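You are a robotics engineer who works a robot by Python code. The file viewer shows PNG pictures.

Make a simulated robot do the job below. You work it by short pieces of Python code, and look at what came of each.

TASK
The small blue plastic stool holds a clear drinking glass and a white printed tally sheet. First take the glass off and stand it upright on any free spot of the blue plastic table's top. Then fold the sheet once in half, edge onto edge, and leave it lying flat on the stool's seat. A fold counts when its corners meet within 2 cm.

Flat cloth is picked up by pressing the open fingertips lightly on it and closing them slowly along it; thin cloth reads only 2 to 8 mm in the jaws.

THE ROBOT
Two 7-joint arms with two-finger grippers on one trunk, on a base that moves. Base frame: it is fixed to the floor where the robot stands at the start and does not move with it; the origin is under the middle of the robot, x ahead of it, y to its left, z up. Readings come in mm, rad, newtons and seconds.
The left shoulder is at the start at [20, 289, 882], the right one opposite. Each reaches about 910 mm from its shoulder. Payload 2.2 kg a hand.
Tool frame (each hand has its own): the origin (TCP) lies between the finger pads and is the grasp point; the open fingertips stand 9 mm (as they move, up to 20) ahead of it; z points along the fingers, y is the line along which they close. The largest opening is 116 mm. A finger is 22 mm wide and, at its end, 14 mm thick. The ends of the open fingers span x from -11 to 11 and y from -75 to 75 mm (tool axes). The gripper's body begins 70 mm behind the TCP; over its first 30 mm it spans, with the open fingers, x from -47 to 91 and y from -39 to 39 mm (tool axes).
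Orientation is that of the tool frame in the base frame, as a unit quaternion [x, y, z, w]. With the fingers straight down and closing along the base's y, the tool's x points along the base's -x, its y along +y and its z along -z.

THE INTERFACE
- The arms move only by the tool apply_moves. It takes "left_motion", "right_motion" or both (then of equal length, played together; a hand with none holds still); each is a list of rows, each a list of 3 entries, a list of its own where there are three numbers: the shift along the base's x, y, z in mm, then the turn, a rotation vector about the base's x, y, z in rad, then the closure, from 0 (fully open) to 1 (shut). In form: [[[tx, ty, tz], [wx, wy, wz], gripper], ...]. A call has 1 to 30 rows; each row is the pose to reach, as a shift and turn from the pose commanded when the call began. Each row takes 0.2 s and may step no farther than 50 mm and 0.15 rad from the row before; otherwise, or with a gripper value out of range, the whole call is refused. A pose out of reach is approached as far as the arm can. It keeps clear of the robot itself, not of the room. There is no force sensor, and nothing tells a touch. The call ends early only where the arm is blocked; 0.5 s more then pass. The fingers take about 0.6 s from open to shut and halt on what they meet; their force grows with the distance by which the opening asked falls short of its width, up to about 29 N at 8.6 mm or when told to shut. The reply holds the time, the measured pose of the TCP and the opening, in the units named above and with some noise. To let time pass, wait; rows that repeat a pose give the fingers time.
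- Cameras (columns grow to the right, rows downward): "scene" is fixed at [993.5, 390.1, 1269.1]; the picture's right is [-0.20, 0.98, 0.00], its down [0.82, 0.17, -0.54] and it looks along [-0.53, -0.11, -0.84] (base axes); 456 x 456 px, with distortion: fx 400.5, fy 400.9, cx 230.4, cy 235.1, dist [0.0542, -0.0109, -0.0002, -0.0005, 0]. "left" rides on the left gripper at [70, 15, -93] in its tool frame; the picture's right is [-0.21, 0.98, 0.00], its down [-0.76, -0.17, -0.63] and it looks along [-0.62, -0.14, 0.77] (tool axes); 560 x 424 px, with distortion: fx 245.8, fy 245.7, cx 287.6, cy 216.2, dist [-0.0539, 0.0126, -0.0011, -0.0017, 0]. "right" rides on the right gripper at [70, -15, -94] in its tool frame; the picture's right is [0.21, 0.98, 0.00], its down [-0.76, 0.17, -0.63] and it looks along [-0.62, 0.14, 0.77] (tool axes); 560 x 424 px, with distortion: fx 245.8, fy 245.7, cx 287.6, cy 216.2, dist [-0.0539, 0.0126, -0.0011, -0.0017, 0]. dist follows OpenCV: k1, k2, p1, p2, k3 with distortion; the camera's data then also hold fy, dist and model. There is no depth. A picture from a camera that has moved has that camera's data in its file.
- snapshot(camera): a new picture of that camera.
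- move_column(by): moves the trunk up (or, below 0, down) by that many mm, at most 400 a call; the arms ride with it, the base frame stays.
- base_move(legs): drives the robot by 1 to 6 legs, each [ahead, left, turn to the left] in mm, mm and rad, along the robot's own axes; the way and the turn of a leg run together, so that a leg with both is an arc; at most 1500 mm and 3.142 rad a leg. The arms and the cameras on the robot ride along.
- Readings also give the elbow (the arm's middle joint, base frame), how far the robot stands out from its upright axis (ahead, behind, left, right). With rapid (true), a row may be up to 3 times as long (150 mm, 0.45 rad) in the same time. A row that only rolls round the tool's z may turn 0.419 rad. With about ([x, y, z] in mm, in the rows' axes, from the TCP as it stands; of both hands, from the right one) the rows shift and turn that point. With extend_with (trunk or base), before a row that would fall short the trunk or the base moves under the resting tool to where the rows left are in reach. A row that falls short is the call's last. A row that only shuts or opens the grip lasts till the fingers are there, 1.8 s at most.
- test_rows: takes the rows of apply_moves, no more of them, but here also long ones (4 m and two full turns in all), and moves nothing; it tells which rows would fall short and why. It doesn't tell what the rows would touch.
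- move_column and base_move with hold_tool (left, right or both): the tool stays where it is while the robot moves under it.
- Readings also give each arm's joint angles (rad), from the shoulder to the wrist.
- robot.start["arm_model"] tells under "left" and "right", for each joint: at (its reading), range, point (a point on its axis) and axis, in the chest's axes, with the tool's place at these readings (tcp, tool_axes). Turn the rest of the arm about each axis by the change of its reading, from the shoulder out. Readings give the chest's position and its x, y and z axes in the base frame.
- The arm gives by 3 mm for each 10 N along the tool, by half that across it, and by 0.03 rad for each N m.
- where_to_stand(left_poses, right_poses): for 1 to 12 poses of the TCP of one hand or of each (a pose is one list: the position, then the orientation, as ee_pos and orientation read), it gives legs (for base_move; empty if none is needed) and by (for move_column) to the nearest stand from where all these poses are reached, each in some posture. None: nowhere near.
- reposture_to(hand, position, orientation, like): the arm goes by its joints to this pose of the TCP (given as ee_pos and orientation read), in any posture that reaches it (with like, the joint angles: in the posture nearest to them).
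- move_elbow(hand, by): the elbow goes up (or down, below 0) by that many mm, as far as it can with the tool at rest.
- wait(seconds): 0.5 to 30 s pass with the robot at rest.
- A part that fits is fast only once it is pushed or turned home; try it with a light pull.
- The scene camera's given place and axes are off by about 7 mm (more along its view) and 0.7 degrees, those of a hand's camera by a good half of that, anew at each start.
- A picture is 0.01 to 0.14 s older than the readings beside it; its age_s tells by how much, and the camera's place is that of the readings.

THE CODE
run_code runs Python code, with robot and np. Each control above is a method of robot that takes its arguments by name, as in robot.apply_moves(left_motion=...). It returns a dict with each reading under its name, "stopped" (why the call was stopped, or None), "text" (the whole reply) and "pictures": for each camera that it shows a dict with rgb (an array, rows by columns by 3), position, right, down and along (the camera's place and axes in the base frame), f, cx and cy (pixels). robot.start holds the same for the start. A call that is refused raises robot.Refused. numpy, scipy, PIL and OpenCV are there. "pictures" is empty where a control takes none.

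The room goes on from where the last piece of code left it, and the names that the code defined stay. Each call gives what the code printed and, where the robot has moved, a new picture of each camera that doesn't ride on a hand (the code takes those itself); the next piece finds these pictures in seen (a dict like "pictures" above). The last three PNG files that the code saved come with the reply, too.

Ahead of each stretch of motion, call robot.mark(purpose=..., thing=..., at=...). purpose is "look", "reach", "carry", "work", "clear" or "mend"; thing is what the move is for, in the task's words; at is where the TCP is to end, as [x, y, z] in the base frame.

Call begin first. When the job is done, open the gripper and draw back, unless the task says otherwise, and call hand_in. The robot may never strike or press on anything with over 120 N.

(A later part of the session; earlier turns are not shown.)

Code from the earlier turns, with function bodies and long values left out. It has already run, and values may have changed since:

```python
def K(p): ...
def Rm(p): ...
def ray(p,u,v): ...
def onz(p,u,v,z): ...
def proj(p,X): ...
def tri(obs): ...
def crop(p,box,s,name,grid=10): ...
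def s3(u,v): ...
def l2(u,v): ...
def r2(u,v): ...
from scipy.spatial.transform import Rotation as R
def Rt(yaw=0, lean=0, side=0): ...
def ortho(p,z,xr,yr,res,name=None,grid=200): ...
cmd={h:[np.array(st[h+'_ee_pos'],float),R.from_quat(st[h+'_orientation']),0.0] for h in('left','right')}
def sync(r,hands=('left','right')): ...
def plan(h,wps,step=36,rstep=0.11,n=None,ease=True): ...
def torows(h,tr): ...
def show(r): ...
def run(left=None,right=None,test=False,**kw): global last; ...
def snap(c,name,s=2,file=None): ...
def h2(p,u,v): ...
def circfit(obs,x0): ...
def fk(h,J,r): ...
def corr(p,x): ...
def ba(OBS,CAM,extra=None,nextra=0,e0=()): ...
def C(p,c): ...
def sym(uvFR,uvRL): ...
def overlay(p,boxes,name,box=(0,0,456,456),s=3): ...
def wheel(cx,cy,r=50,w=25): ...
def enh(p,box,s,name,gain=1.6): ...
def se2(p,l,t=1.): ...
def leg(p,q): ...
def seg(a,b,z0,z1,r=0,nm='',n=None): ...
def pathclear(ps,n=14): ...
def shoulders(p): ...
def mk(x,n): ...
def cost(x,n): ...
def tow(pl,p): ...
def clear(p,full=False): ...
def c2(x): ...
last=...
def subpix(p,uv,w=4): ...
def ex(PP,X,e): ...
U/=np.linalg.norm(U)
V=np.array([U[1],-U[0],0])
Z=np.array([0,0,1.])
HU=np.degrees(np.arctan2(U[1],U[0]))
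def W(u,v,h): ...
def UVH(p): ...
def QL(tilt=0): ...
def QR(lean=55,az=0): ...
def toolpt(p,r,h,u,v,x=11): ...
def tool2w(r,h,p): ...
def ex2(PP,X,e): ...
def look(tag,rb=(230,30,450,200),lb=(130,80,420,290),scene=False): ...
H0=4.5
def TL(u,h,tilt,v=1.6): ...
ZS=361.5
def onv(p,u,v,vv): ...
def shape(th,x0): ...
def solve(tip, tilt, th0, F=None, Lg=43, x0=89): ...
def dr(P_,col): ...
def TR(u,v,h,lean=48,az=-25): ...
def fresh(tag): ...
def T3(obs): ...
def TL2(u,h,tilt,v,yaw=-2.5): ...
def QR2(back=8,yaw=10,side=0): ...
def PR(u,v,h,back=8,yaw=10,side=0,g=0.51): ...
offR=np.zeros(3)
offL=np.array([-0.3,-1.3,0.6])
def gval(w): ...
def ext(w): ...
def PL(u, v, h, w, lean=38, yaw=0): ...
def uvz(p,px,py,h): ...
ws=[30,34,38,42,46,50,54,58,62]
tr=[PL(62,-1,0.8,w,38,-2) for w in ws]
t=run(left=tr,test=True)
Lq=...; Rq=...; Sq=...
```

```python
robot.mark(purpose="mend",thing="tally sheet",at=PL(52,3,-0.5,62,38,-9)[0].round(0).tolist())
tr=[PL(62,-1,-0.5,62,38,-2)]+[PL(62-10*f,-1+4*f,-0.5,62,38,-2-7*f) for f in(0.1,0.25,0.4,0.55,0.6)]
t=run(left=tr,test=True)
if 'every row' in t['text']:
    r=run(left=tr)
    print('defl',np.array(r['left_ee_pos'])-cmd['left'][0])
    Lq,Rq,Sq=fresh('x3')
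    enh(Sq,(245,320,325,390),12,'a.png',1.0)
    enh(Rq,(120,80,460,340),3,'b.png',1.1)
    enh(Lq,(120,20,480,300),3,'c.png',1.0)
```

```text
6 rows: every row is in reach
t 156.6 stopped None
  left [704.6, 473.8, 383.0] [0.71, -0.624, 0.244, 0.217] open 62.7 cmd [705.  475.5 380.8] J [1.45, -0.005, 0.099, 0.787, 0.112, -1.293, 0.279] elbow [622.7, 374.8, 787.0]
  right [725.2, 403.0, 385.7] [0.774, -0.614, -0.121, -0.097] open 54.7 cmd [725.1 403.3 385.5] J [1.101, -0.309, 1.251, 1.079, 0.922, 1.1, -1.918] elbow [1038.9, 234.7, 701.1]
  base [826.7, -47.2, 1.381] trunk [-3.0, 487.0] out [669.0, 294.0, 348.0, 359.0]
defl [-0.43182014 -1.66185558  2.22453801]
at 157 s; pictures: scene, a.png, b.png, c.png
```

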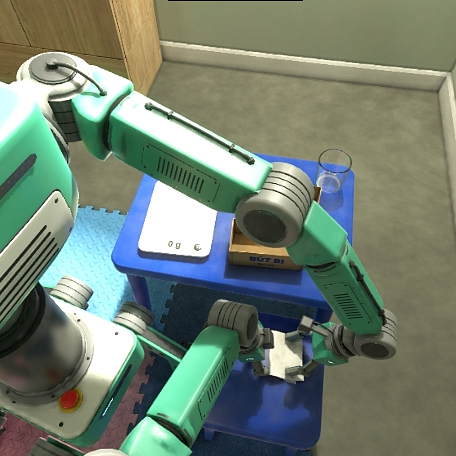

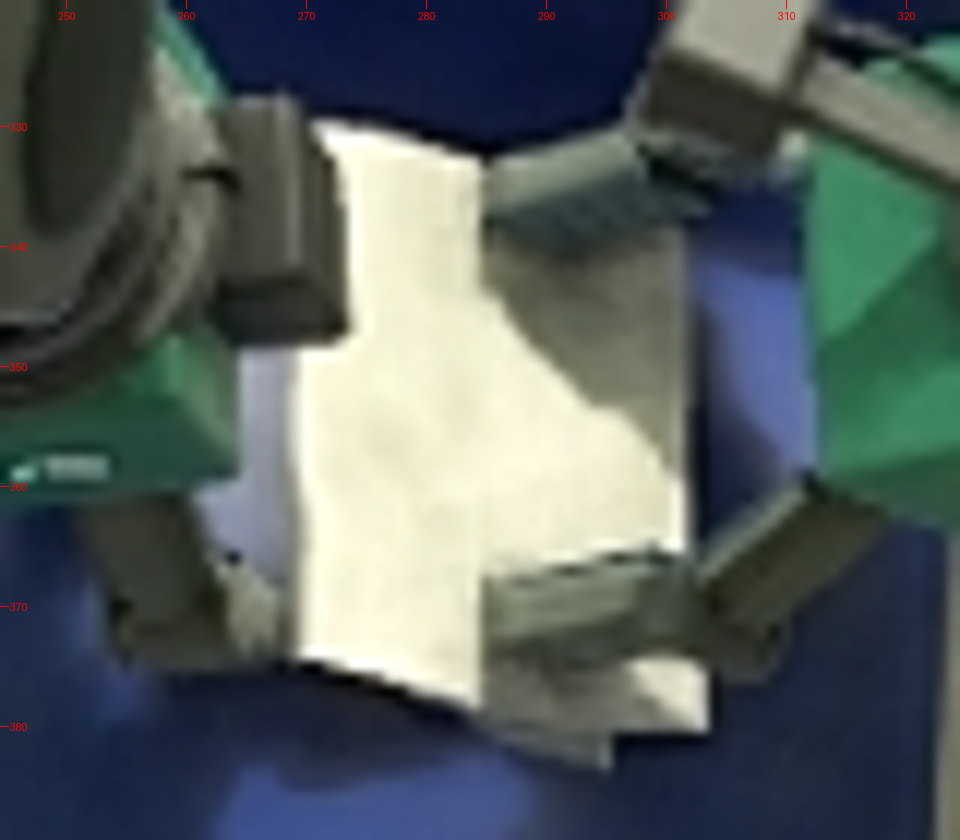

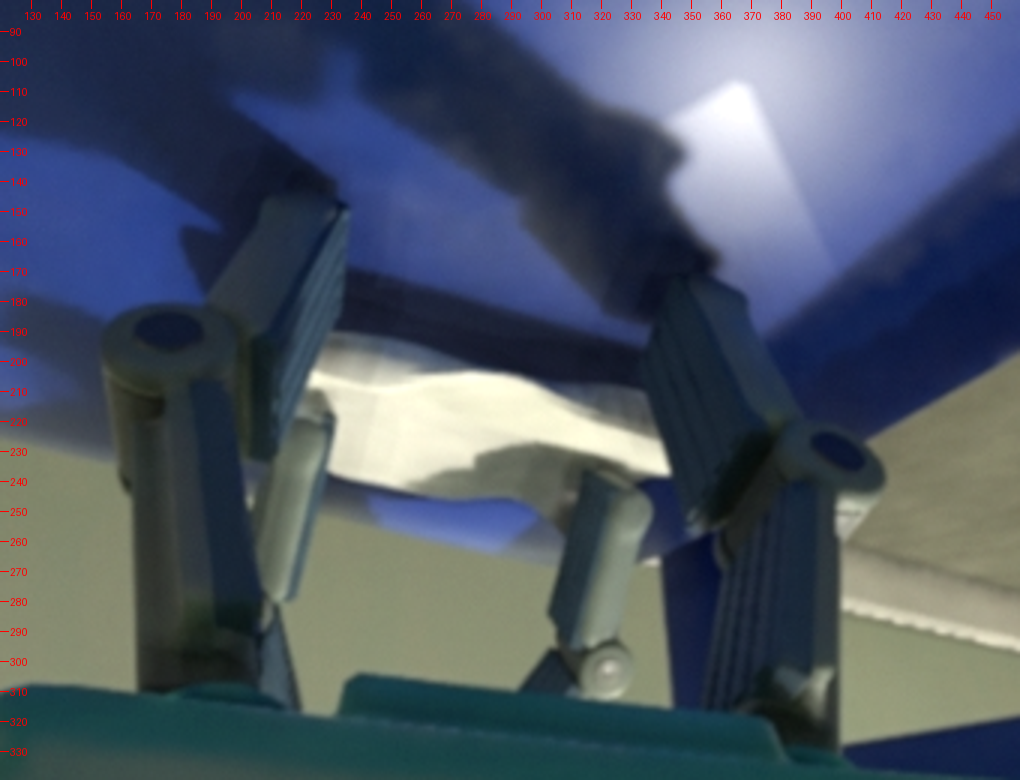

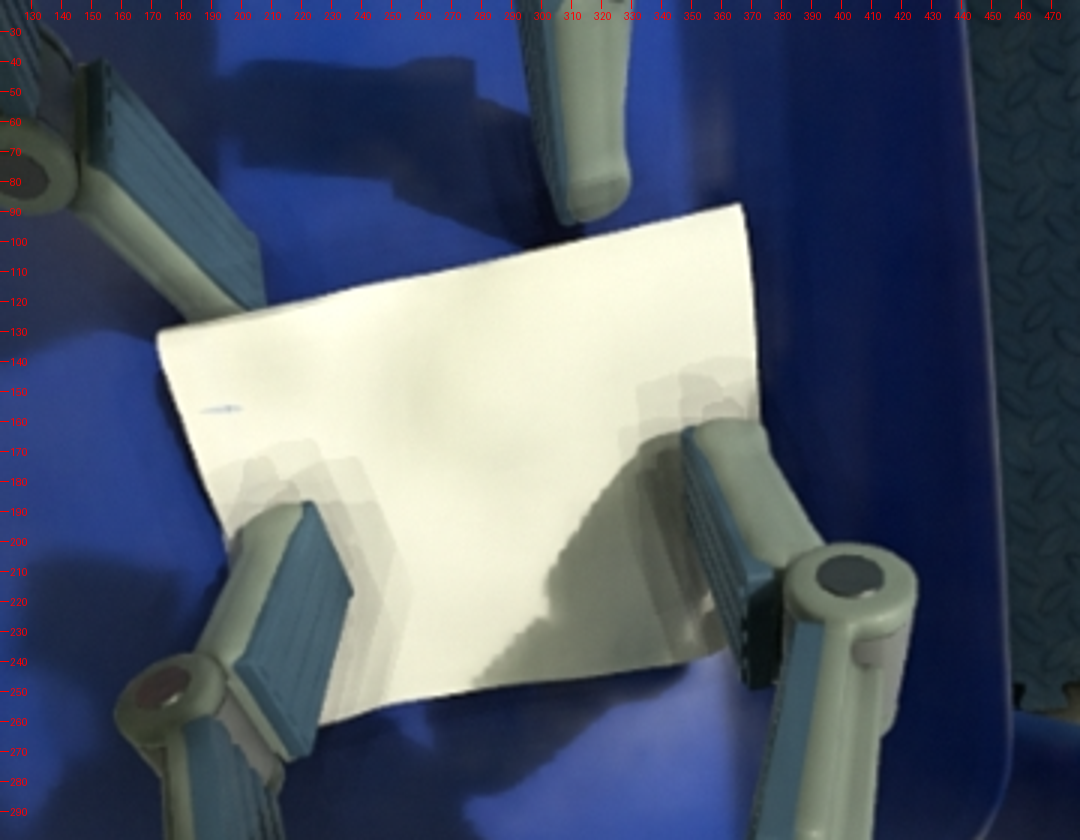

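```python
print('top far z', uvz(Sq,303.5,380.4,2),uvz(Sq,303.5,380.4,8))
print('low far', uvz(Sq,295.5,383.6,1))
print('fold far', T3([(Sq,269.3,374),(Lq,171.8,131)]))
print('fold near', T3([(Sq,270.5,329.3),(Lq,366.3,87.3)]))
for px,py in[(226,261),(260,252.5),(300,246),(340,241),(359,237),(372.5,158),(191,187),(195,200)]:
    print(px,py,uvz(Lq,px,py,1),uvz(Lq,px,py,6))
print([UVH(tool2w(last,'left',[-10.5,s*(31.3+3),ext(62.7)-.5]))-[0,0,H0] for s in(-1,1)])
def PRc(u,v,h,w,back=30,yaw=0):
    q=QR2(back,yaw,0);return (W(u,v,H0+h)-q.apply([-10.5,0,ext(w)-0.5])-offR,q,gval(w))
for b in(40,45,50,55):
    print(b,end=' ');run(right=plan('right',[PRc(0,2,35,54.7,30,-4),PRc(30,2,25,54.7,b,-8),PRc(30,2,0,54.7,b,-8)]),test=True)
for l in(45,50,55):
    print(l,end=' ');run(left=plan('left',[PL(56,1.4,-0.5,62,l,-6.2),PL(66,15,25,62,l,-20),PL(69,32,0,62,l,-33)]),test=True)
print(robot.start['arm_model']['left'])
```

```text
top far z [76.3 57.7  2. ] [75.3 59.1  8. ]
low far [58.3 64.   1. ]
fold far (array([ 1.9, 49.6, 22.1]), [1.7, 1.7])
fold near (array([ 11.1, -51.9,  15.5]), [0.8, 0.8])
226 261 [78.7 49.7  1. ] [78.2 47.5  6. ]
260 252.5 [78.8 27.8  1. ] [78.3 26.4  6. ]
300 246 [81.   3.9  1. ] [80.4  3.3  6. ]
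340 241 [ 83.9 -18.8   1. ] [ 83.2 -18.6   6. ]
359 237 [ 84.4 -29.5   1. ] [ 83.7 -28.9   6. ]
372.5 158 [ 44.  -48.1   1. ] [ 44.7 -46.8   6. ]
191 187 [29.6 59.   1. ] [30.8 56.4  6. ]
195 200 [38.  58.6  1. ] [38.9 56.1  6. ]
[array([52.2, 35.3,  1.1]), array([ 59.1, -33. ,   1.3])]
40 7 rows: right hand would fall short: row 6, 7 (row 6: the arm would meet the robot's body; short by 9.0 mm and 0.017 rad; no clear posture reaches the last pose from here; it does with the base 71.0 mm ahead and 71.0 to the left; it does with the tool turned by [-0.192, 0.122, 0.122] rad about the base axes; with extend_with the robot looks for a place from which the rows are in reach)
45 8 rows: right hand would fall short: row 7, 8 (row 7: the arm would meet the robot's body; short by 16.0 mm and 0.017 rad; no clear posture reaches the last pose from here; it does with the base 71.0 mm ahead and 71.0 to the left; it does with the tool turned by [-0.192, 0.122, 0.122] rad about the base axes; with extend_with the robot looks for a place from which the rows are in reach)
50 9 rows: right hand would fall short: row 7, 8, 9 (row 7: the arm would meet the robot's body; short by 3.0 mm and 0.035 rad; no clear posture reaches the last pose from here; it does with the base 71.0 mm ahead and 71.0 to the left; it does with the tool turned by [-0.192, 0.105, 0.14] rad about the base axes; with extend_with the robot looks for a place from which the rows are in reach)
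55 10 rows: right hand would fall short: row 8, 9, 10 (row 8: the arm would meet the robot's body; short by 7.0 mm and 0.07 rad; no clear posture reaches the last pose from here; it does with the base 71.0 mm ahead and 71.0 to the left; it does with the tool turned by [-0.192, 0.087, 0.157] rad about the base axes; with extend_with the robot looks for a place from which the rows are in reach)
45 8 rows: left hand would fall short: row 5, 6, 7, 8 (row 5: the arm is stretched; short by 5.0 mm and 0.052 rad; no clear posture reaches the last pose from here; it does with the base 100.0 mm ahead and 0.0 to the left; it does with the tool turned by [0.489, -0.175, 0.0] rad about the base axes; with extend_with the robot looks for a place from which the rows are in reach)
50 9 rows: left hand would fall short: row 4, 5, 6, 7, 8, 9 (row 4: the arm is stretched; short by 8.0 mm and 0.087 rad; no clear posture reaches the last pose from here; it does with the base 141.0 mm ahead and -141.0 to the left; it does with the tool turned by [0.489, -0.175, 0.0] rad about the base axes; with extend_with the robot looks for a place from which the rows are in reach)
55 10 rows: left hand would fall short: row 4, 5, 6, 7, 8, 9, 10 (row 4: the arm is stretched; short by 4.0 mm and 0.122 rad; no clear posture reaches the last pose from here; it does with the base 141.0 mm ahead and -141.0 to the left; with extend_with the robot looks for a place from which the rows are in reach)
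{'at': [2.71015, 0.16127, -0.23544, 2.44678, -0.18797, -0.26005, -0.09826], 'range': [[-1.15192, 2.96706], [-0.40143, 2.56563], [-2.56563, 2.56563], [0.03491, 2.51327], [-2.86234, 2.86234], [-2.00713, 2.00713], [-3.00197, 3.00197]], 'point': [[37.3, 213.9, -4.2], [37.3, 286.9, -4.0], [84.3, 304.2, 93.0], [220.9, 351.9, 305.1], [273.7, 363.5, 207.0], [323.7, 369.4, -15.8], [321.6, 369.4, -70.8]], 'axis': [[0.0, -1.0, -0.0019], [-0.8999, -0.0008, 0.4361], [-0.4305, -0.1589, -0.8885], [-0.278, 0.9599, -0.0369], [-0.219, -0.0259, 0.9754], [0.0983, -0.9951, -0.0044], [0.038, -0.0006, 0.9993]], 'slides': [False, False, False, False, False, False, False], 'tcp': [315.8, 369.5, -223.3], 'tool_axes': [[-0.9993, -0.0003, 0.038], [-0.0003, 1.0, 0.0007], [-0.038, 0.0006, -0.9993]]}
at 157 s; pictures: scene
```

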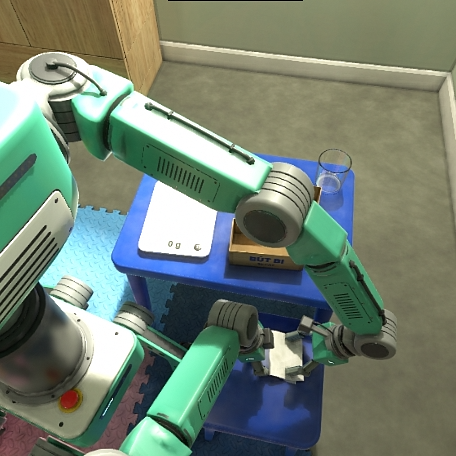

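```python
import io,contextlib
def ok(left=None,right=None):
    with contextlib.redirect_stdout(io.StringIO()):
        t=run(left=left,right=right,test=True)
    s=t['text']
    return 'OK' if 'every row' in s else s[:s.find('no clear')][:150]
def PLf(u,v,h,w,lean,yaw,side=0):
    # (u,v,h): far finger's pad corner (lowest)
    q=R.from_rotvec(Z*np.radians(yaw))*R.from_rotvec(U*np.radians(side))*R.from_rotvec(V*np.radians(-lean))*Rt(HU)
    return (W(u,v,H0+h)-q.apply([-10.5,-w/2,ext(w)-0.5])-offL,q,gval(w))
for lean in(38,42,46,50,55):
    for yaw in(10,0,-10,-20,-30):
        print(lean,yaw,ok(left=plan('left',[PLf(55,50,25,62,lean,yaw),PLf(51,60,0,62,lean,yaw)])))
```

```text
38 10 OK
38 0 OK
38 -10 OK
38 -20 OK
38 -30 OK
42 10 OK
42 0 OK
42 -10 OK
42 -20 left hand would fall short: row 5 (row 5: the arm is stretched; short by 13.0 mm and 0.0 rad; 
42 -30 left hand would fall short: row 6, 7 (row 6: the arm is stretched; short by 16.0 mm and 0.017 rad; 
46 10 OK
46 0 OK
46 -10 left hand would fall short: row 3, 4 (row 3: the arm is stretched; short by 5.0 mm and 0.017 rad; 
46 -20 left hand would fall short: row 4, 5 (row 4: the arm is stretched; short by 16.0 mm and 0.052 rad; 
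46 -30 left hand would fall short: row 5, 6, 7 (row 5: the arm is stretched; short by 9.0 mm and 0.122 rad; 
50 10 OK
50 0 left hand would fall short: row 4, 5 (row 4: the arm is stretched; short by 8.0 mm and 0.017 rad; 
50 -10 left hand would fall short: row 3, 4, 5 (row 3: the arm is stretched; short by 4.0 mm and 0.035 rad; 
50 -20 left hand would fall short: row 4, 5, 6 (row 4: the arm is stretched; short by 10.0 mm and 0.105 rad; 
50 -30 left hand would fall short: row 4, 5, 6, 7 (row 4: the arm is stretched; short by 7.0 mm and 0.105 rad; 
55 10 left hand would fall short: row 6, 7 (row 6: the arm is stretched; short by 9.0 mm and 0.0 rad; 
55 0 left hand would fall short: row 4, 5, 6 (row 4: the arm is stretched; short by 6.0 mm and 0.07 rad; 
55 -10 left hand would fall short: row 3, 4, 5, 6 (row 3: the arm is stretched; short by 3.0 mm and 0.035 rad; 
55 -20 left hand would fall short: row 4, 5, 6, 7 (row 4: the arm is stretched; short by 9.0 mm and 0.105 rad; 
55 -30 left hand would fall short: row 4, 5, 6, 7, 8 (row 4: the arm is stretched; short by 8.0 mm and 0.105 rad;
at 157 s; pictures: scene
```

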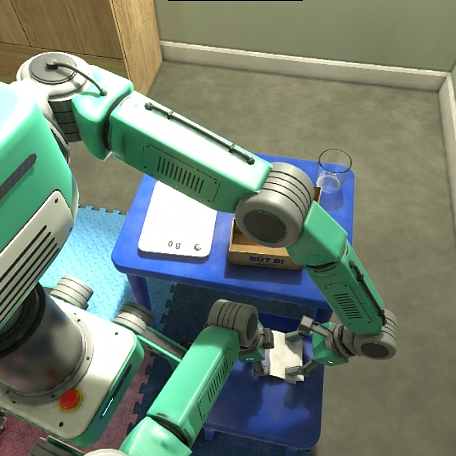

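```python
def PRc(u,v,h,w,back=30,yaw=0):
    q=QR2(back,yaw,0);return (W(u,v,H0+h)-q.apply([10.5,0,ext(w)-0.5])-offR,q,gval(w))
print('left as is')
for b in(30,36):
    for u in(10,18,25,32):
        print(b,u,ok(right=plan('right',[PRc(-10,2,35,54.7,28,-4),PRc(u,0,20,54.7,b,-8),PRc(u,0,0,54.7,b,-8)])))
print('left at pin')
for (ll,ly) in((38,-30),(42,-10),(46,0)):
  for b in(30,36):
    for u in(18,25,32,40):
        L=plan('left',[PLf(55,50,25,62,ll,ly),PLf(51,60,0,62,ll,ly)],n=6)
        Rr=[cmd['right']]*6+plan('right',[PRc(-10,2,35,54.7,28,-4),PRc(u,0,20,54.7,b,-8),PRc(u,0,0,54.7,b,-8)])
        print(ll,ly,b,u,ok(left=L,right=[tuple(x) for x in Rr]))
```

```text
left as is
30 10 right hand would fall short: row 5 (row 5: the arm would meet the robot's body; short by 11.0 mm and 0.0 rad; 
30 18 right hand would fall short: row 4, 5 (row 4: the arm would meet the robot's body; short by 7.0 mm and 0.017 rad; 
30 25 right hand would fall short: row 4, 5 (row 4: the arm would meet the robot's body; short by 12.0 mm and 0.017 rad; 
30 32 right hand would fall short: row 4, 5, 6 (row 4: the arm would meet the robot's body; short by 3.0 mm and 0.0 rad; 
36 10 OK
36 18 right hand would fall short: row 5, 6 (row 5: the arm would meet the robot's body; short by 4.0 mm and 0.017 rad; 
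36 25 right hand would fall short: row 5, 6 (row 5: the arm would meet the robot's body; short by 9.0 mm and 0.017 rad; 
36 32 right hand would fall short: row 5, 6 (row 5: the arm would meet the robot's body; short by 15.0 mm and 0.035 rad; 
left at pin
38 -30 30 18 right hand would fall short: row 10, 11 (row 10: the arm would meet the robot's body; short by 7.0 mm and 0.017 rad; 
38 -30 30 25 right hand would fall short: row 10, 11 (row 10: the arm would meet the robot's body; short by 12.0 mm and 0.017 rad; 
38 -30 30 32 right hand would fall short: row 10, 11, 12 (row 10: the arm would meet the robot's body; short by 3.0 mm and 0.0 rad; 
38 -30 30 40 right hand would fall short: row 10, 11, 12 (row 10: the arm would meet the robot's body; short by 9.0 mm and 0.017 rad; 
38 -30 36 18 right hand would fall short: row 11, 12 (row 11: the arm would meet the robot's body; short by 4.0 mm and 0.017 rad; 
38 -30 36 25 right hand would fall short: row 11, 12 (row 11: the arm would meet the robot's body; short by 9.0 mm and 0.017 rad; 
38 -30 36 32 right hand would fall short: row 11, 12 (row 11: the arm would meet the robot's body; short by 15.0 mm and 0.035 rad; 
38 -30 36 40 right hand would fall short: row 10, 11, 12 (row 10: the arm would meet the robot's body; short by 4.0 mm and 0.017 rad; 
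42 -10 30 18 right hand would fall short: row 10, 11 (row 10: the arm would meet the robot's body; short by 7.0 mm and 0.017 rad; 
42 -10 30 25 right hand would fall short: row 10, 11 (row 10: the arm would meet the robot's body; short by 12.0 mm and 0.017 rad; 
42 -10 30 32 right hand would fall short: row 10, 11, 12 (row 10: the arm would meet the robot's body; short by 3.0 mm and 0.0 rad; 
42 -10 30 40 right hand would fall short: row 10, 11, 12 (row 10: the arm would meet the robot's body; short by 9.0 mm and 0.017 rad; 
42 -10 36 18 right hand would fall short: row 11, 12 (row 11: the arm would meet the robot's body; short by 4.0 mm and 0.017 rad; 
42 -10 36 25 right hand would fall short: row 11, 12 (row 11: the arm would meet the robot's body; short by 9.0 mm and 0.017 rad; 
42 -10 36 32 right hand would fall short: row 11, 12 (row 11: the arm would meet the robot's body; short by 15.0 mm and 0.035 rad; 
42 -10 36 40 right hand would fall short: row 10, 11, 12 (row 10: the arm would meet the robot's body; short by 4.0 mm and 0.017 rad; 
46 0 30 18 right hand would fall short: row 10, 11 (row 10: the arm would meet the robot's body; short by 7.0 mm and 0.017 rad; 
46 0 30 25 right hand would fall short: row 10, 11 (row 10: the arm would meet the robot's body; short by 12.0 mm and 0.017 rad; 
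46 0 30 32 right hand would fall short: row 10, 11, 12 (row 10: the arm would meet the robot's body; short by 3.0 mm and 0.0 rad; 
46 0 30 40 right hand would fall short: row 10, 11, 12 (row 10: the arm would meet the robot's body; short by 9.0 mm and 0.017 rad; 
46 0 36 18 right hand would fall short: row 11, 12 (row 11: the arm would meet the robot's body; short by 4.0 mm and 0.017 rad; 
46 0 36 25 right hand would fall short: row 11, 12 (row 11: the arm would meet the robot's body; short by 9.0 mm and 0.017 rad; 
46 0 36 32 right hand would fall short: row 11, 12 (row 11: the arm would meet the robot's body; short by 15.0 mm and 0.035 rad; 
46 0 36 40 right hand would fall short: row 10, 11, 12 (row 10: the arm would meet the robot's body; short by 4.0 mm and 0.017 rad;
at 157 s; pictures: scene
```

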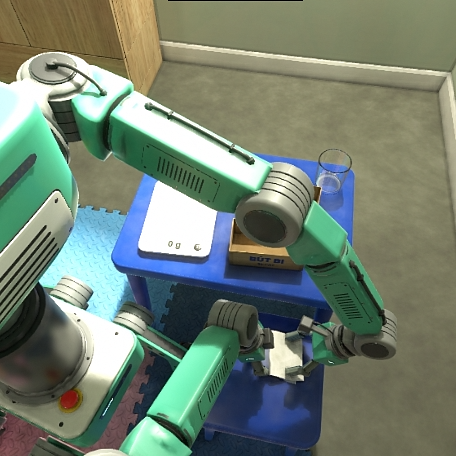

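```python
def hold(h,n): return [tuple(cmd[h])]*n
def seq(h,parts):
    sv=list(cmd[h]);out=[]
    for p in parts:
        if isinstance(p,int): out+=[tuple(cmd[h])]*p
        else:
            tr=plan(h,p[0],**p[1]);out+=tr;cmd[h]=list(tr[-1])
    cmd[h]=sv;return out
uL,vL=24,18
for ll in(42,44,46):
  for b in(33,36):
    for du in(-20,-24):
        L=seq('left',[3,([PL(uL,vL,0.3,62,ll,0)],dict(n=7)),6,([PL(uL,vL+3.5,0.3,110,ll,0)],dict(n=5))])
        Rr=seq('right',[([PR(-20,6,34,20,0),PRc(-14,12,32,40,28,0),PRc(uL+du,vL,28,24,b,0)],dict(n=10)),([PRc(uL+du,vL,0,24,b,0)],dict(n=6)),5])
        print(ll,b,du,ok(left=L,right=Rr))
```

```text
42 33 -20 OK
42 33 -24 OK
42 36 -20 OK
42 36 -24 OK
44 33 -20 OK
44 33 -24 OK
44 36 -20 OK
44 36 -24 OK
46 33 -20 OK
46 33 -24 OK
46 36 -20 OK
46 36 -24 OK
at 157 s; pictures: scene
```

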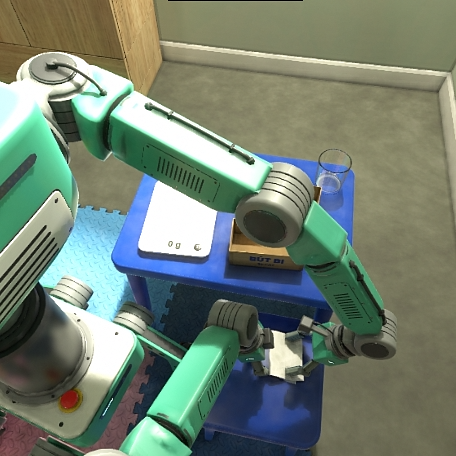

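```python
robot.mark(purpose="mend",thing="tally sheet",at=PL(uL,vL,0.2,62,44,0)[0].round(0).tolist())
L=seq('left',[4,([PL(uL,vL,0.2,62,44,0)],dict(n=8))])
Rr=seq('right',[([PR(-21,6,33,20,0),PRc(-22,10,28,42,27,0),PRc(-4,vL,25,24,35,0)],dict(n=12))])
print(ok(left=L,right=Rr))
for a,b in zip(L,Rr): print(UVH(a[0]),UVH(b[0]))
if ok(left=L,right=Rr)=='OK':
    r=run(left=L,right=Rr)
    print('defl',np.array(r['left_ee_pos'])-cmd['left'][0],np.array(r['right_ee_pos'])-cmd['right'][0])
    Lq,Rq,Sq=fresh('x4')
    enh(Sq,(235,325,315,400),12,'a.png',1.0)
    enh(Rq,(120,80,460,340),3,'b.png',1.1)
    enh(Lq,(120,20,480,300),3,'c.png',1.0)
```

```text
OK
[59.8  2.3 23.8] [-16.6   5.6  30.6]
[59.8  2.3 23.8] [-20.7   5.8  36.3]
[59.8  2.3 23.8] [-21.2   6.9  42.1]
[59.8  2.3 23.8] [-21.3   7.9  47.5]
[58.5  2.9 23.8] [-21.3   8.8  51.7]
[54.8  5.  23.8] [-21.2   9.7  53.9]
[49.8  7.7 23.9] [-20.7  10.8  54.1]
[44.8 10.4 23.9] [-18.6  12.3  53.9]
[39.9 13.1 24. ] [-15.2  14.   53.5]
[34.9 15.9 24. ] [-10.9  16.   52.5]
[31.2 17.9 24.1] [-7.4 17.5 51.4]
[29.9 18.6 24.1] [-6.2 18.  51. ]
t 160.1 stopped None
  left [728.1, 449.4, 383.9] [0.727, -0.577, 0.291, 0.233] open 62.7 cmd [727.7 450.1 381.1] J [1.431, -0.005, 0.136, 0.805, 0.175, -1.326, 0.349] elbow [627.0, 374.1, 778.4]
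  right [734.7, 414.2, 408.5] [0.748, -0.591, -0.236, -0.188] open 24.3 cmd [735.3 414.7 408. ] J [1.138, -0.225, 1.175, 1.304, 0.548, 1.096, -1.599] elbow [1066.3, 242.0, 702.7]
  base [826.7, -47.2, 1.381] trunk [-3.0, 487.0] out [660.0, 294.0, 348.0, 356.0]
defl [ 0.42157642 -0.65244825  2.80734183] [-0.57251698 -0.51795471  0.51185682]
at 160 s; pictures: scene, a.png, b.png, c.png
```

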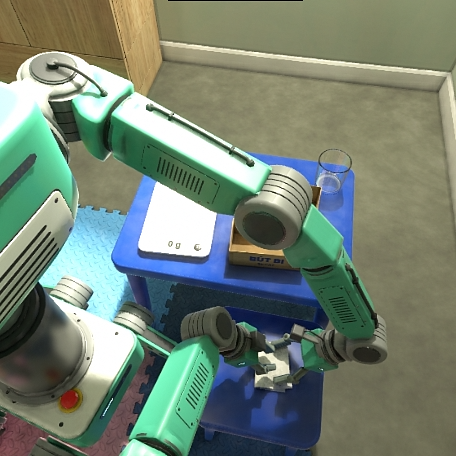

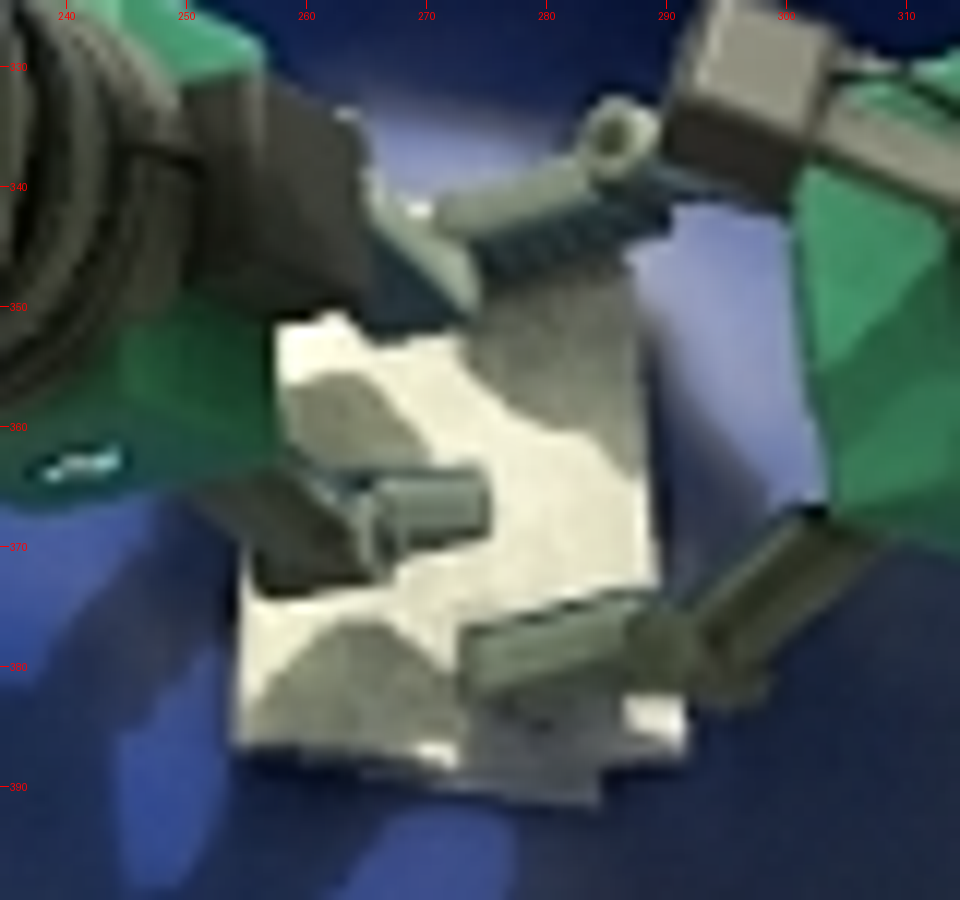

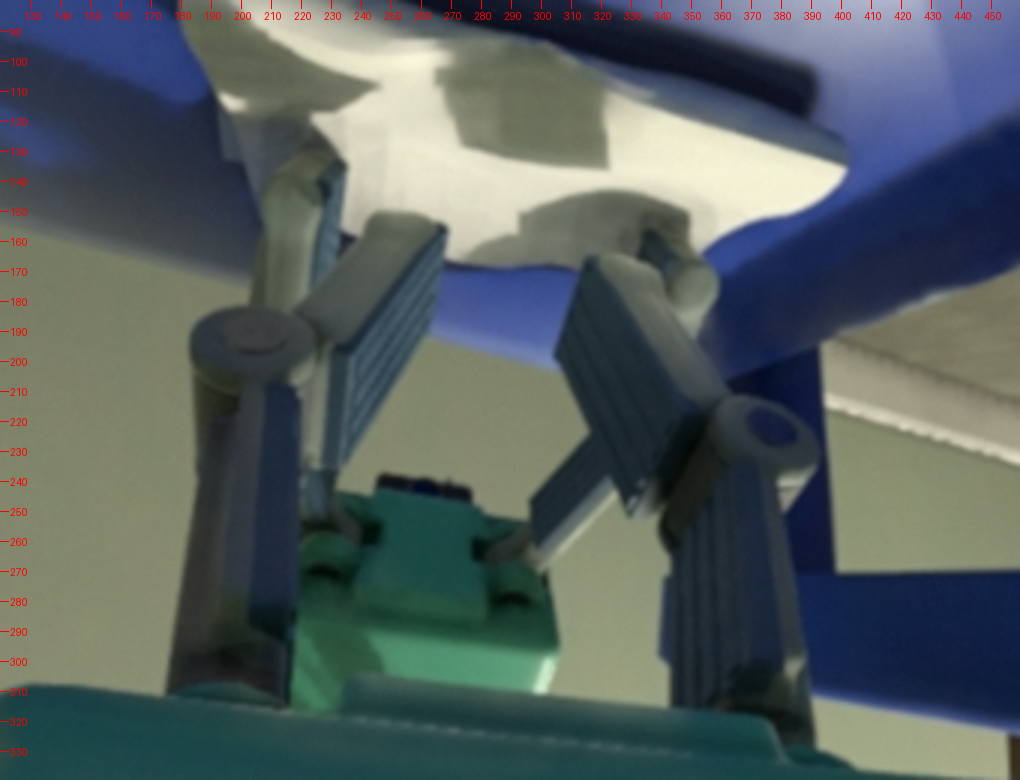

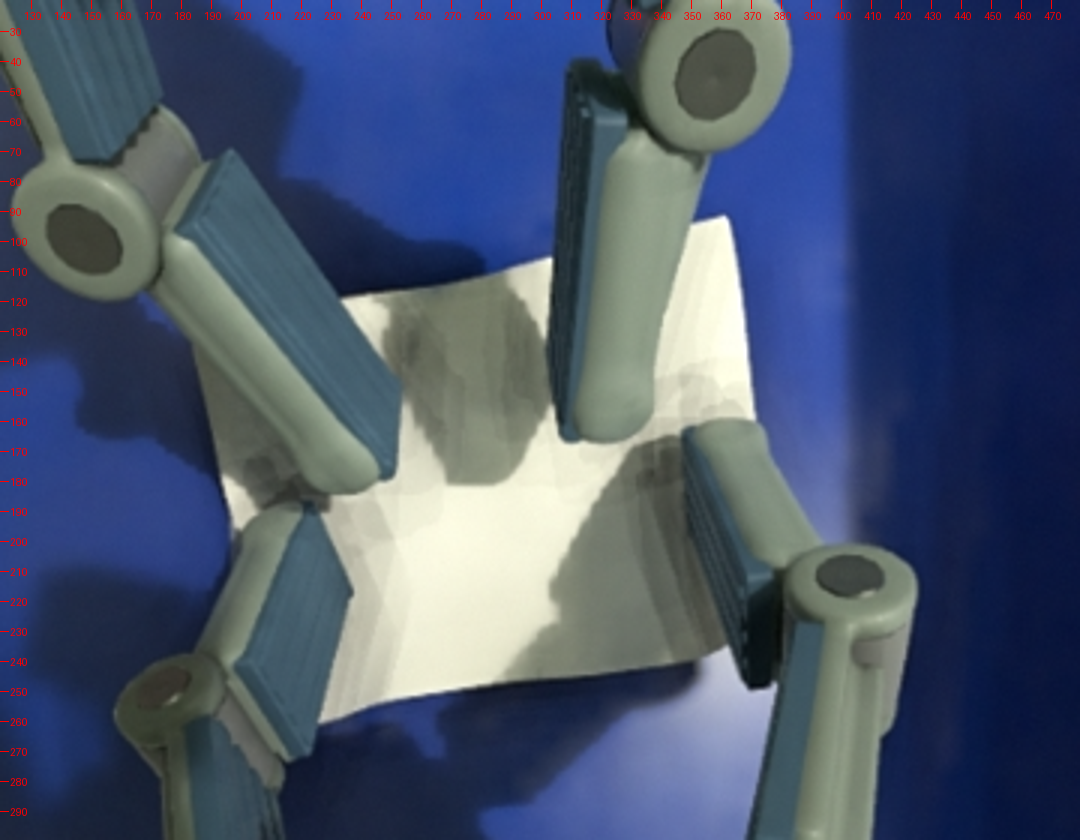

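```python
print('top far z', uvz(Sq,291.7,387.2,2),uvz(Sq,291.7,387.2,8),uvz(Sq,291.7,387.2,14))
print('low far', uvz(Sq,284.3,391.5,1), T3([(Sq,284.3,391.5),(Rq,193,133)]))
print('fold far', uvz(Sq,254,386.5,8),uvz(Sq,254,386.5,14))
print('fold near', T3([(Lq,361,91.5),(Rq,401.5,137)]))
for px,py in[(226,260),(260,252),(300,246),(340,241.5),(359,236),(370.5,158),(191,170),(196,195)]:
    print(px,py,uvz(Lq,px,py,1),uvz(Lq,px,py,6))
print([UVH(tool2w(last,'left',[-10.5,s*(31.3+0),ext(62.7)-.5]))-[0,0,H0] for s in(-1,1)])
robot.mark(purpose="mend",thing="tally sheet",at=PRc(2,vL,1,24,35,0)[0].round(0).tolist())
Rr=plan('right',[PRc(0,vL,12,24,35,0),PRc(2,vL,1.0,24,35,0)],step=8)
print(ok(right=Rr))
if ok(right=Rr)=='OK':
    r=run(right=Rr)
    print('defl',np.array(r['left_ee_pos'])-cmd['left'][0],np.array(r['right_ee_pos'])-cmd['right'][0])
    Lq,Rq,Sq=fresh('x5')
    enh(Sq,(235,325,315,400),12,'a.png',1.0)
    enh(Rq,(120,80,460,340),3,'b.png',1.1)
    enh(Lq,(120,20,480,300),3,'c.png',1.0)
```

```text
top far z [49.2 71.5  2. ] [48.3 72.8  8. ] [47.3 74.1 14. ]
low far [32.5 79.9  1. ] (array([32.7, 79.5,  1.3]), [0.5, 0.5])
fold far [-32.7  70.5   8. ] [-33.1  71.8  14. ]
fold near (array([-25.5, -28. ,  14.4]), [0.6, 0.6])
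226 260 [51.2 63.8  1. ] [50.9 61.6  6. ]
260 252 [49.5 42.4  1. ] [49.3 41.1  6. ]
300 246 [49.6 18.8  1. ] [49.4 18.3  6. ]
340 241.5 [50.5 -3.7  1. ] [50.3 -3.4  6. ]
359 236 [ 49.1 -14.4   1. ] [ 49.  -13.8   6. ]
370.5 158 [  7.2 -28.5   1. ] [  8.5 -27.3   6. ]
191 170 [-7.3 78.9  1. ] [-5.4 76.2  6. ]
196 195 [ 9.  77.5  1. ] [10.3 74.9  6. ]
[array([24.6, 50.1,  2.3]), array([ 24.6, -12.5,   2.5])]
OK
t 161.4 stopped None
  left [728.0, 449.3, 383.9] [0.727, -0.577, 0.291, 0.233] open 62.7 cmd [727.7 450.1 381.1] J [1.431, -0.005, 0.136, 0.805, 0.173, -1.326, 0.349] elbow [627.0, 374.1, 778.4]
  right [734.1, 421.4, 384.9] [0.748, -0.592, -0.235, -0.188] open 24.3 cmd [733.9 420.6 384. ] J [1.101, -0.251, 1.147, 1.216, 0.536, 1.038, -1.606] elbow [1060.3, 237.0, 691.7]
  base [826.7, -47.1, 1.381] trunk [-3.0, 487.0] out [660.0, 294.0, 348.0, 357.0]
defl [ 0.32157642 -0.75244825  2.80734183] [0.18315787 0.83720605 0.91185682]
at 161 s; pictures: scene, a.png, b.png, c.png
```

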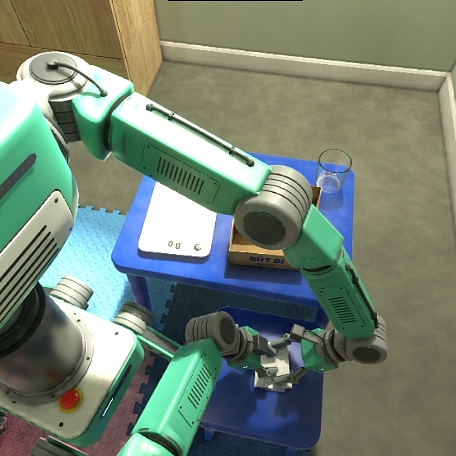

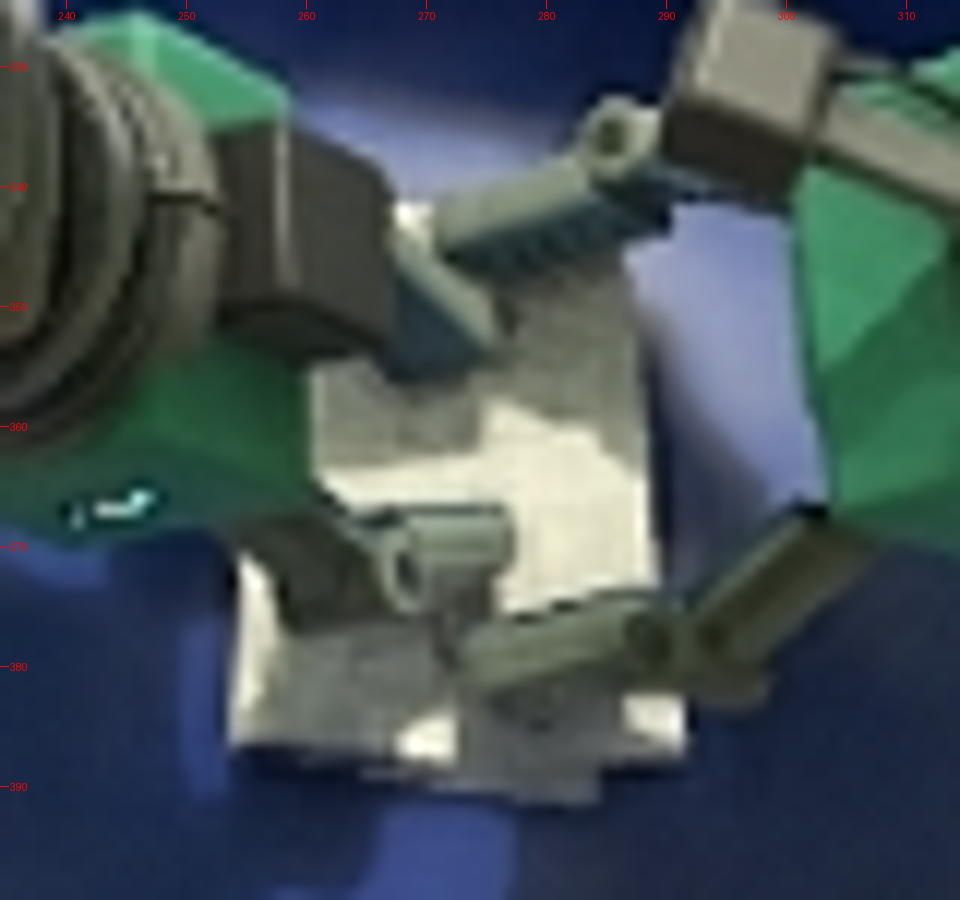

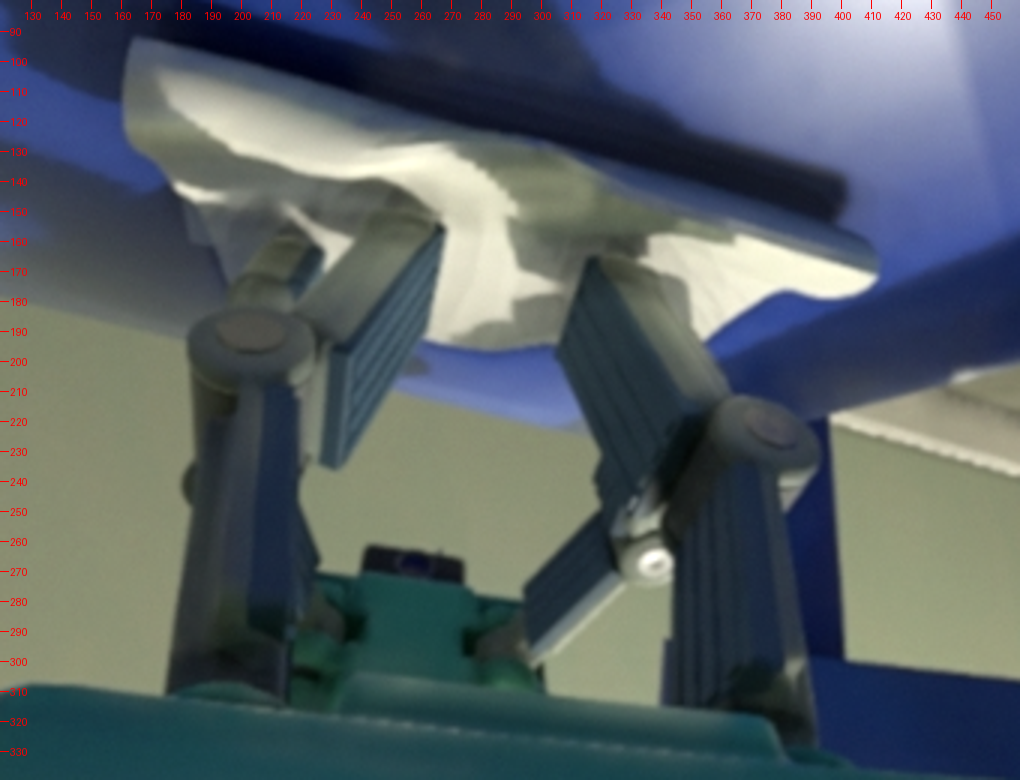

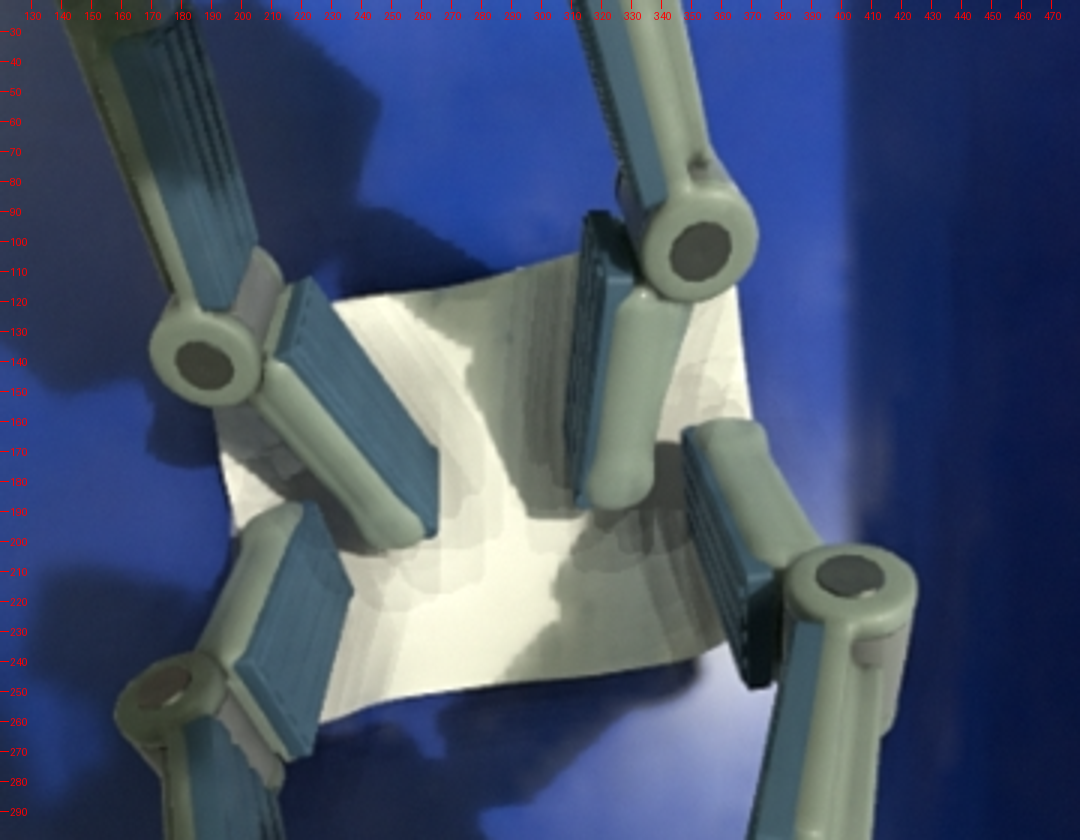

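```python
tgt=PL(24.5,20,5,110,44,0)
robot.mark(purpose="mend",thing="tally sheet",at=tgt[0].round(0).tolist())
Rr=[PRc(2,vL,0,24,35,0),PRc(2,vL,-0.7,24,35,0)]
L=hold('left',2)+[PL(24,18.3,3,62,44,0),PL(24,18.6,6,66,44,0),PL(24,19,8,80,44,0),PL(24.2,19.5,10,95,44,0),PL(24.5,20,11,110,44,0),PL(24.5,20,10,110,44,0),PL(24.5,20,8.5,110,44,0),PL(24.5,20,6.5,110,44,0),tgt]
print(ok(left=L,right=Rr))
if ok(left=L,right=Rr)=='OK':
    r=run(left=L,right=Rr)
    print('defl',np.array(r['left_ee_pos'])-cmd['left'][0],np.array(r['right_ee_pos'])-cmd['right'][0])
    Lq,Rq,Sq=fresh('x6')
    enh(Sq,(235,325,315,400),12,'a.png',1.0)
    enh(Rq,(120,80,460,340),3,'b.png',1.1)
    enh(Lq,(100,60,460,340),3,'c.png',1.0)
```

```text
OK
t 163.9 stopped None
  left [732.2, 443.7, 380.0] [0.728, -0.575, 0.294, 0.232] open 111.9 cmd [730.8 445.4 379.9] J [1.435, -0.009, 0.141, 0.829, 0.18, -1.307, 0.353] elbow [625.6, 376.3, 779.6]
  right [734.1, 420.0, 383.6] [0.748, -0.592, -0.235, -0.186] open 23.4 cmd [733.9 420.6 382.3] J [1.1, -0.251, 1.147, 1.211, 0.536, 1.031, -1.606] elbow [1061.1, 236.7, 692.0]
  base [826.7, -47.2, 1.381] trunk [-3.0, 487.0] out [656.0, 294.0, 348.0, 357.0]
defl [ 1.38040276 -1.66131225  0.09224897] [ 0.18315787 -0.56279395  1.31185682]
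at 164 s; pictures: scene, a.png, b.png, c.png
```

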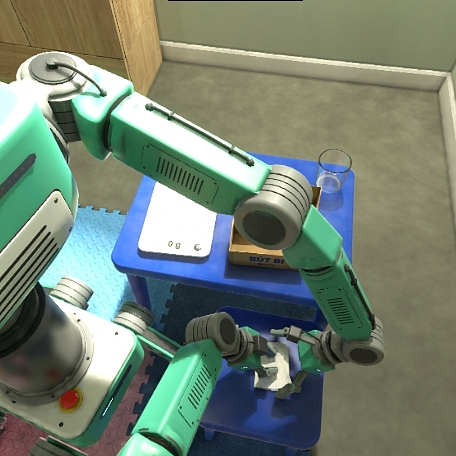

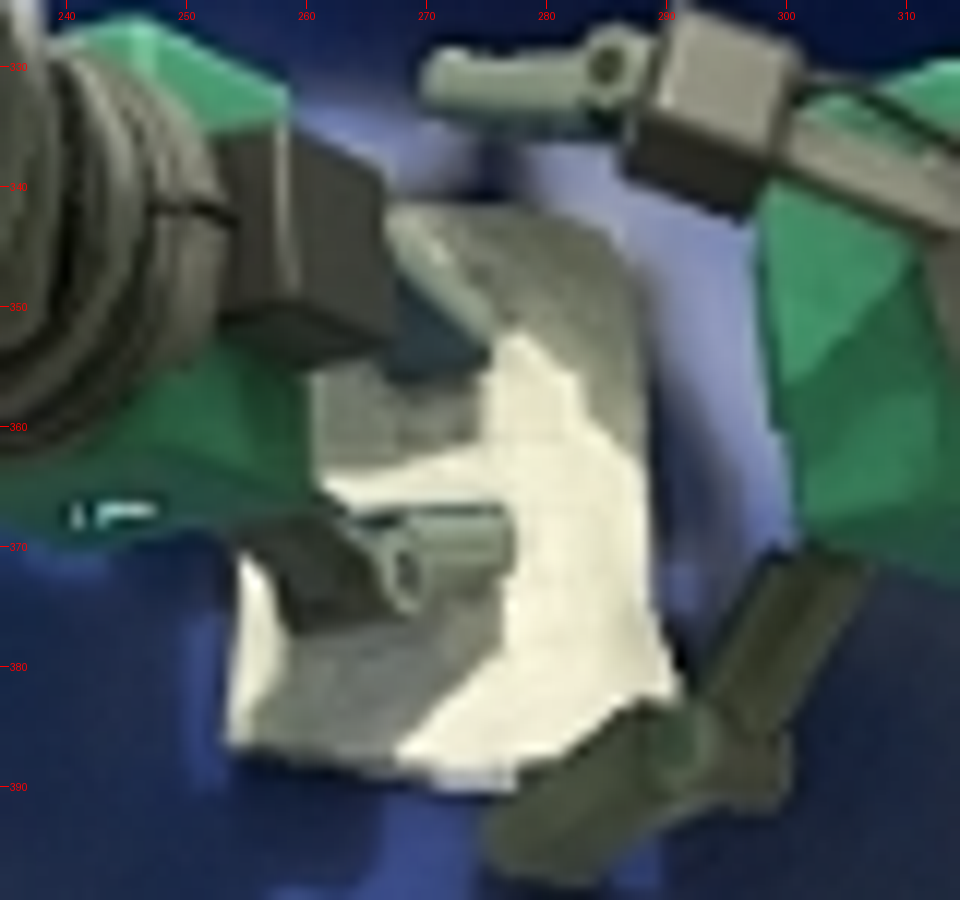

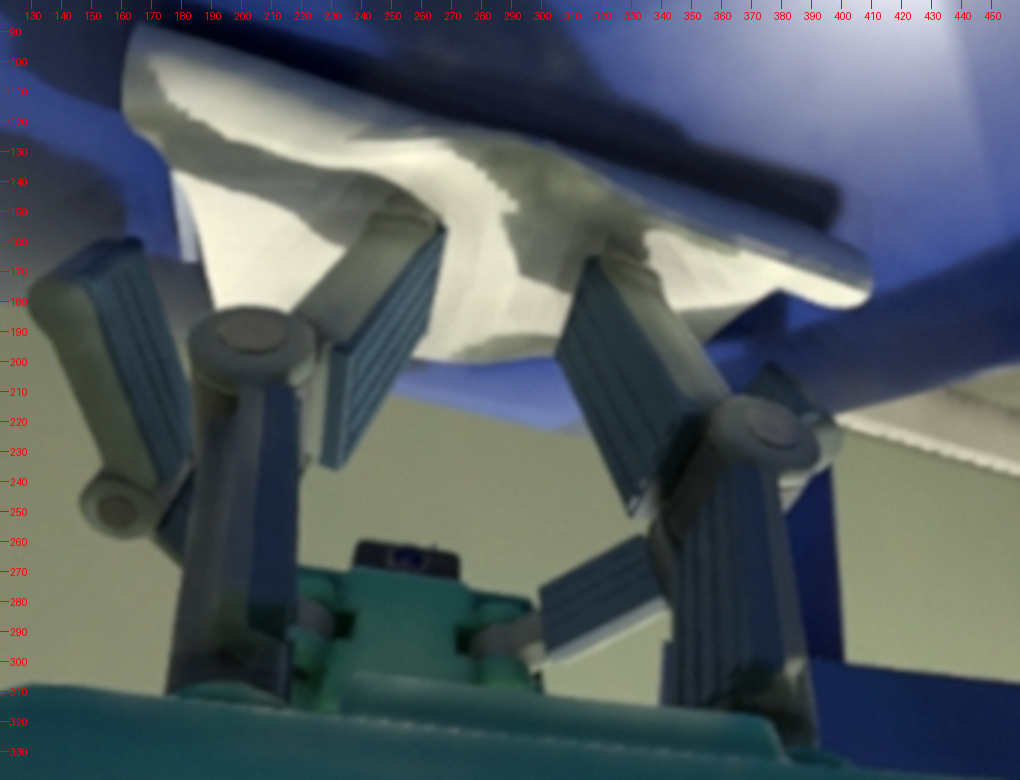

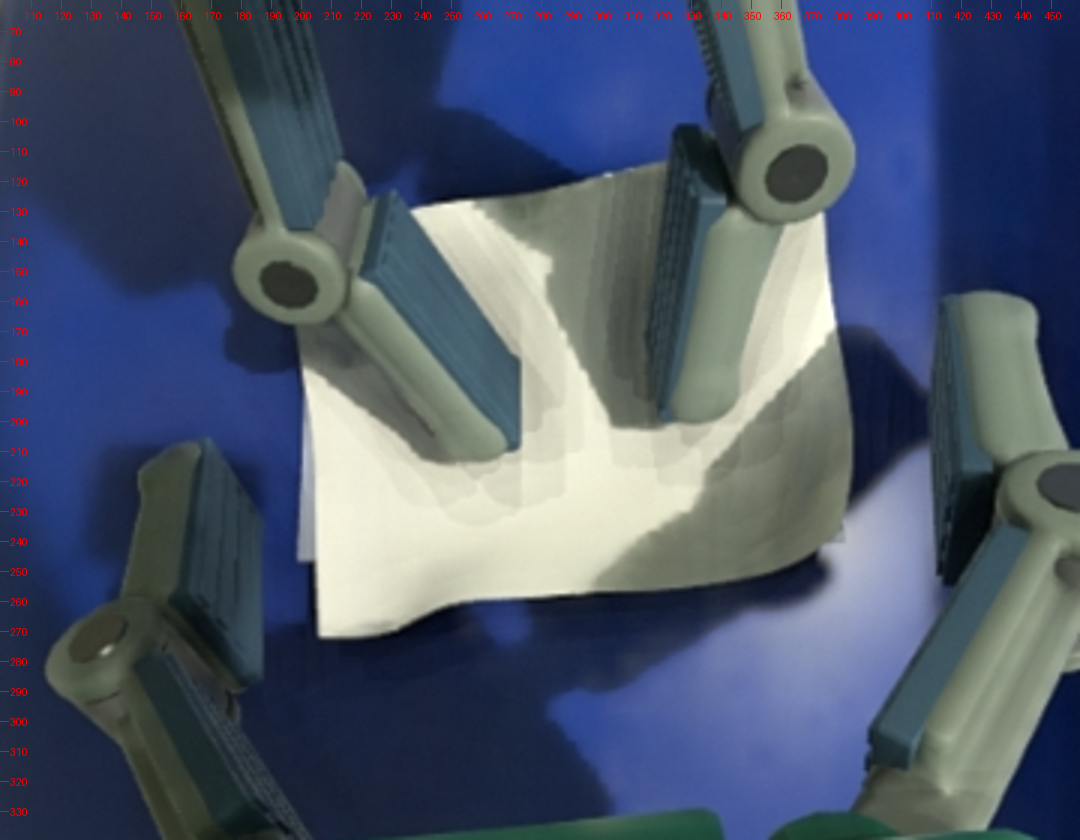

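```python
print('low far',uvz(Lq,198.5,246.5,0.5),'strip',uvz(Lq,199.3,230,0.5),uvz(Lq,200.3,205,0.5))
print('top edge',[uvz(Lq,204.6,py,h) for py,h in((246,2),(246,6),(246,10))])
print('top far',[uvz(Lq,205.5,272,h) for h in(2,8,14)])
print('low near',uvz(Lq,380.5,240.3,0.5))
print('pad corner top',T3([(Lq,168.5,205.5),(Rq,148.5,163)]),'pad corner low',T3([(Lq,187,235),(Rq,166.5,159.5)]))
print('near pad top',T3([(Lq,414,159),(Sq,269.8,332)]))
print([UVH(tool2w(last,'left',[x,s*56,ext(111.9)-.5]))-[0,0,H0] for s in(-1,1) for x in(-10.5,10.5)])
enh(Lq,(130,190,240,290),9,'a.png',1.1)
enh(Rq,(120,120,220,210),10,'b.png',1.2)
enh(Lq,(320,170,440,280),8,'c.png',1.3)
```

```text
low far [34.2 81.5  0.5] strip [24.4 79.7  0.5] [ 9.4 77.1  0.5]
top edge [array([34.5, 76.8,  2. ]), array([34.6, 74.7,  6. ]), array([34.7, 72.6, 10. ])]
top far [array([49.7, 78.2,  2. ]), array([49.2, 75.1,  8. ]), array([48.7, 71.9, 14. ])]
low near [ 46.1 -23.2   0.5]
pad corner top (array([ 9.6, 87.7, 15.2]), [0.7, 0.7]) pad corner low (array([26.4, 86. ,  3.9]), [0.1, 0.1])
near pad top (array([  8.7, -44.8,  14.8]), [1.6, 1.6])
[array([24.4, 77.6,  4.8]), array([ 9.3, 77.6, 19.4]), array([ 23.7, -34.4,   4.8]), array([  8.6, -34.4,  19.3])]
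at 164 s; pictures: a.png, b.png, c.png
```

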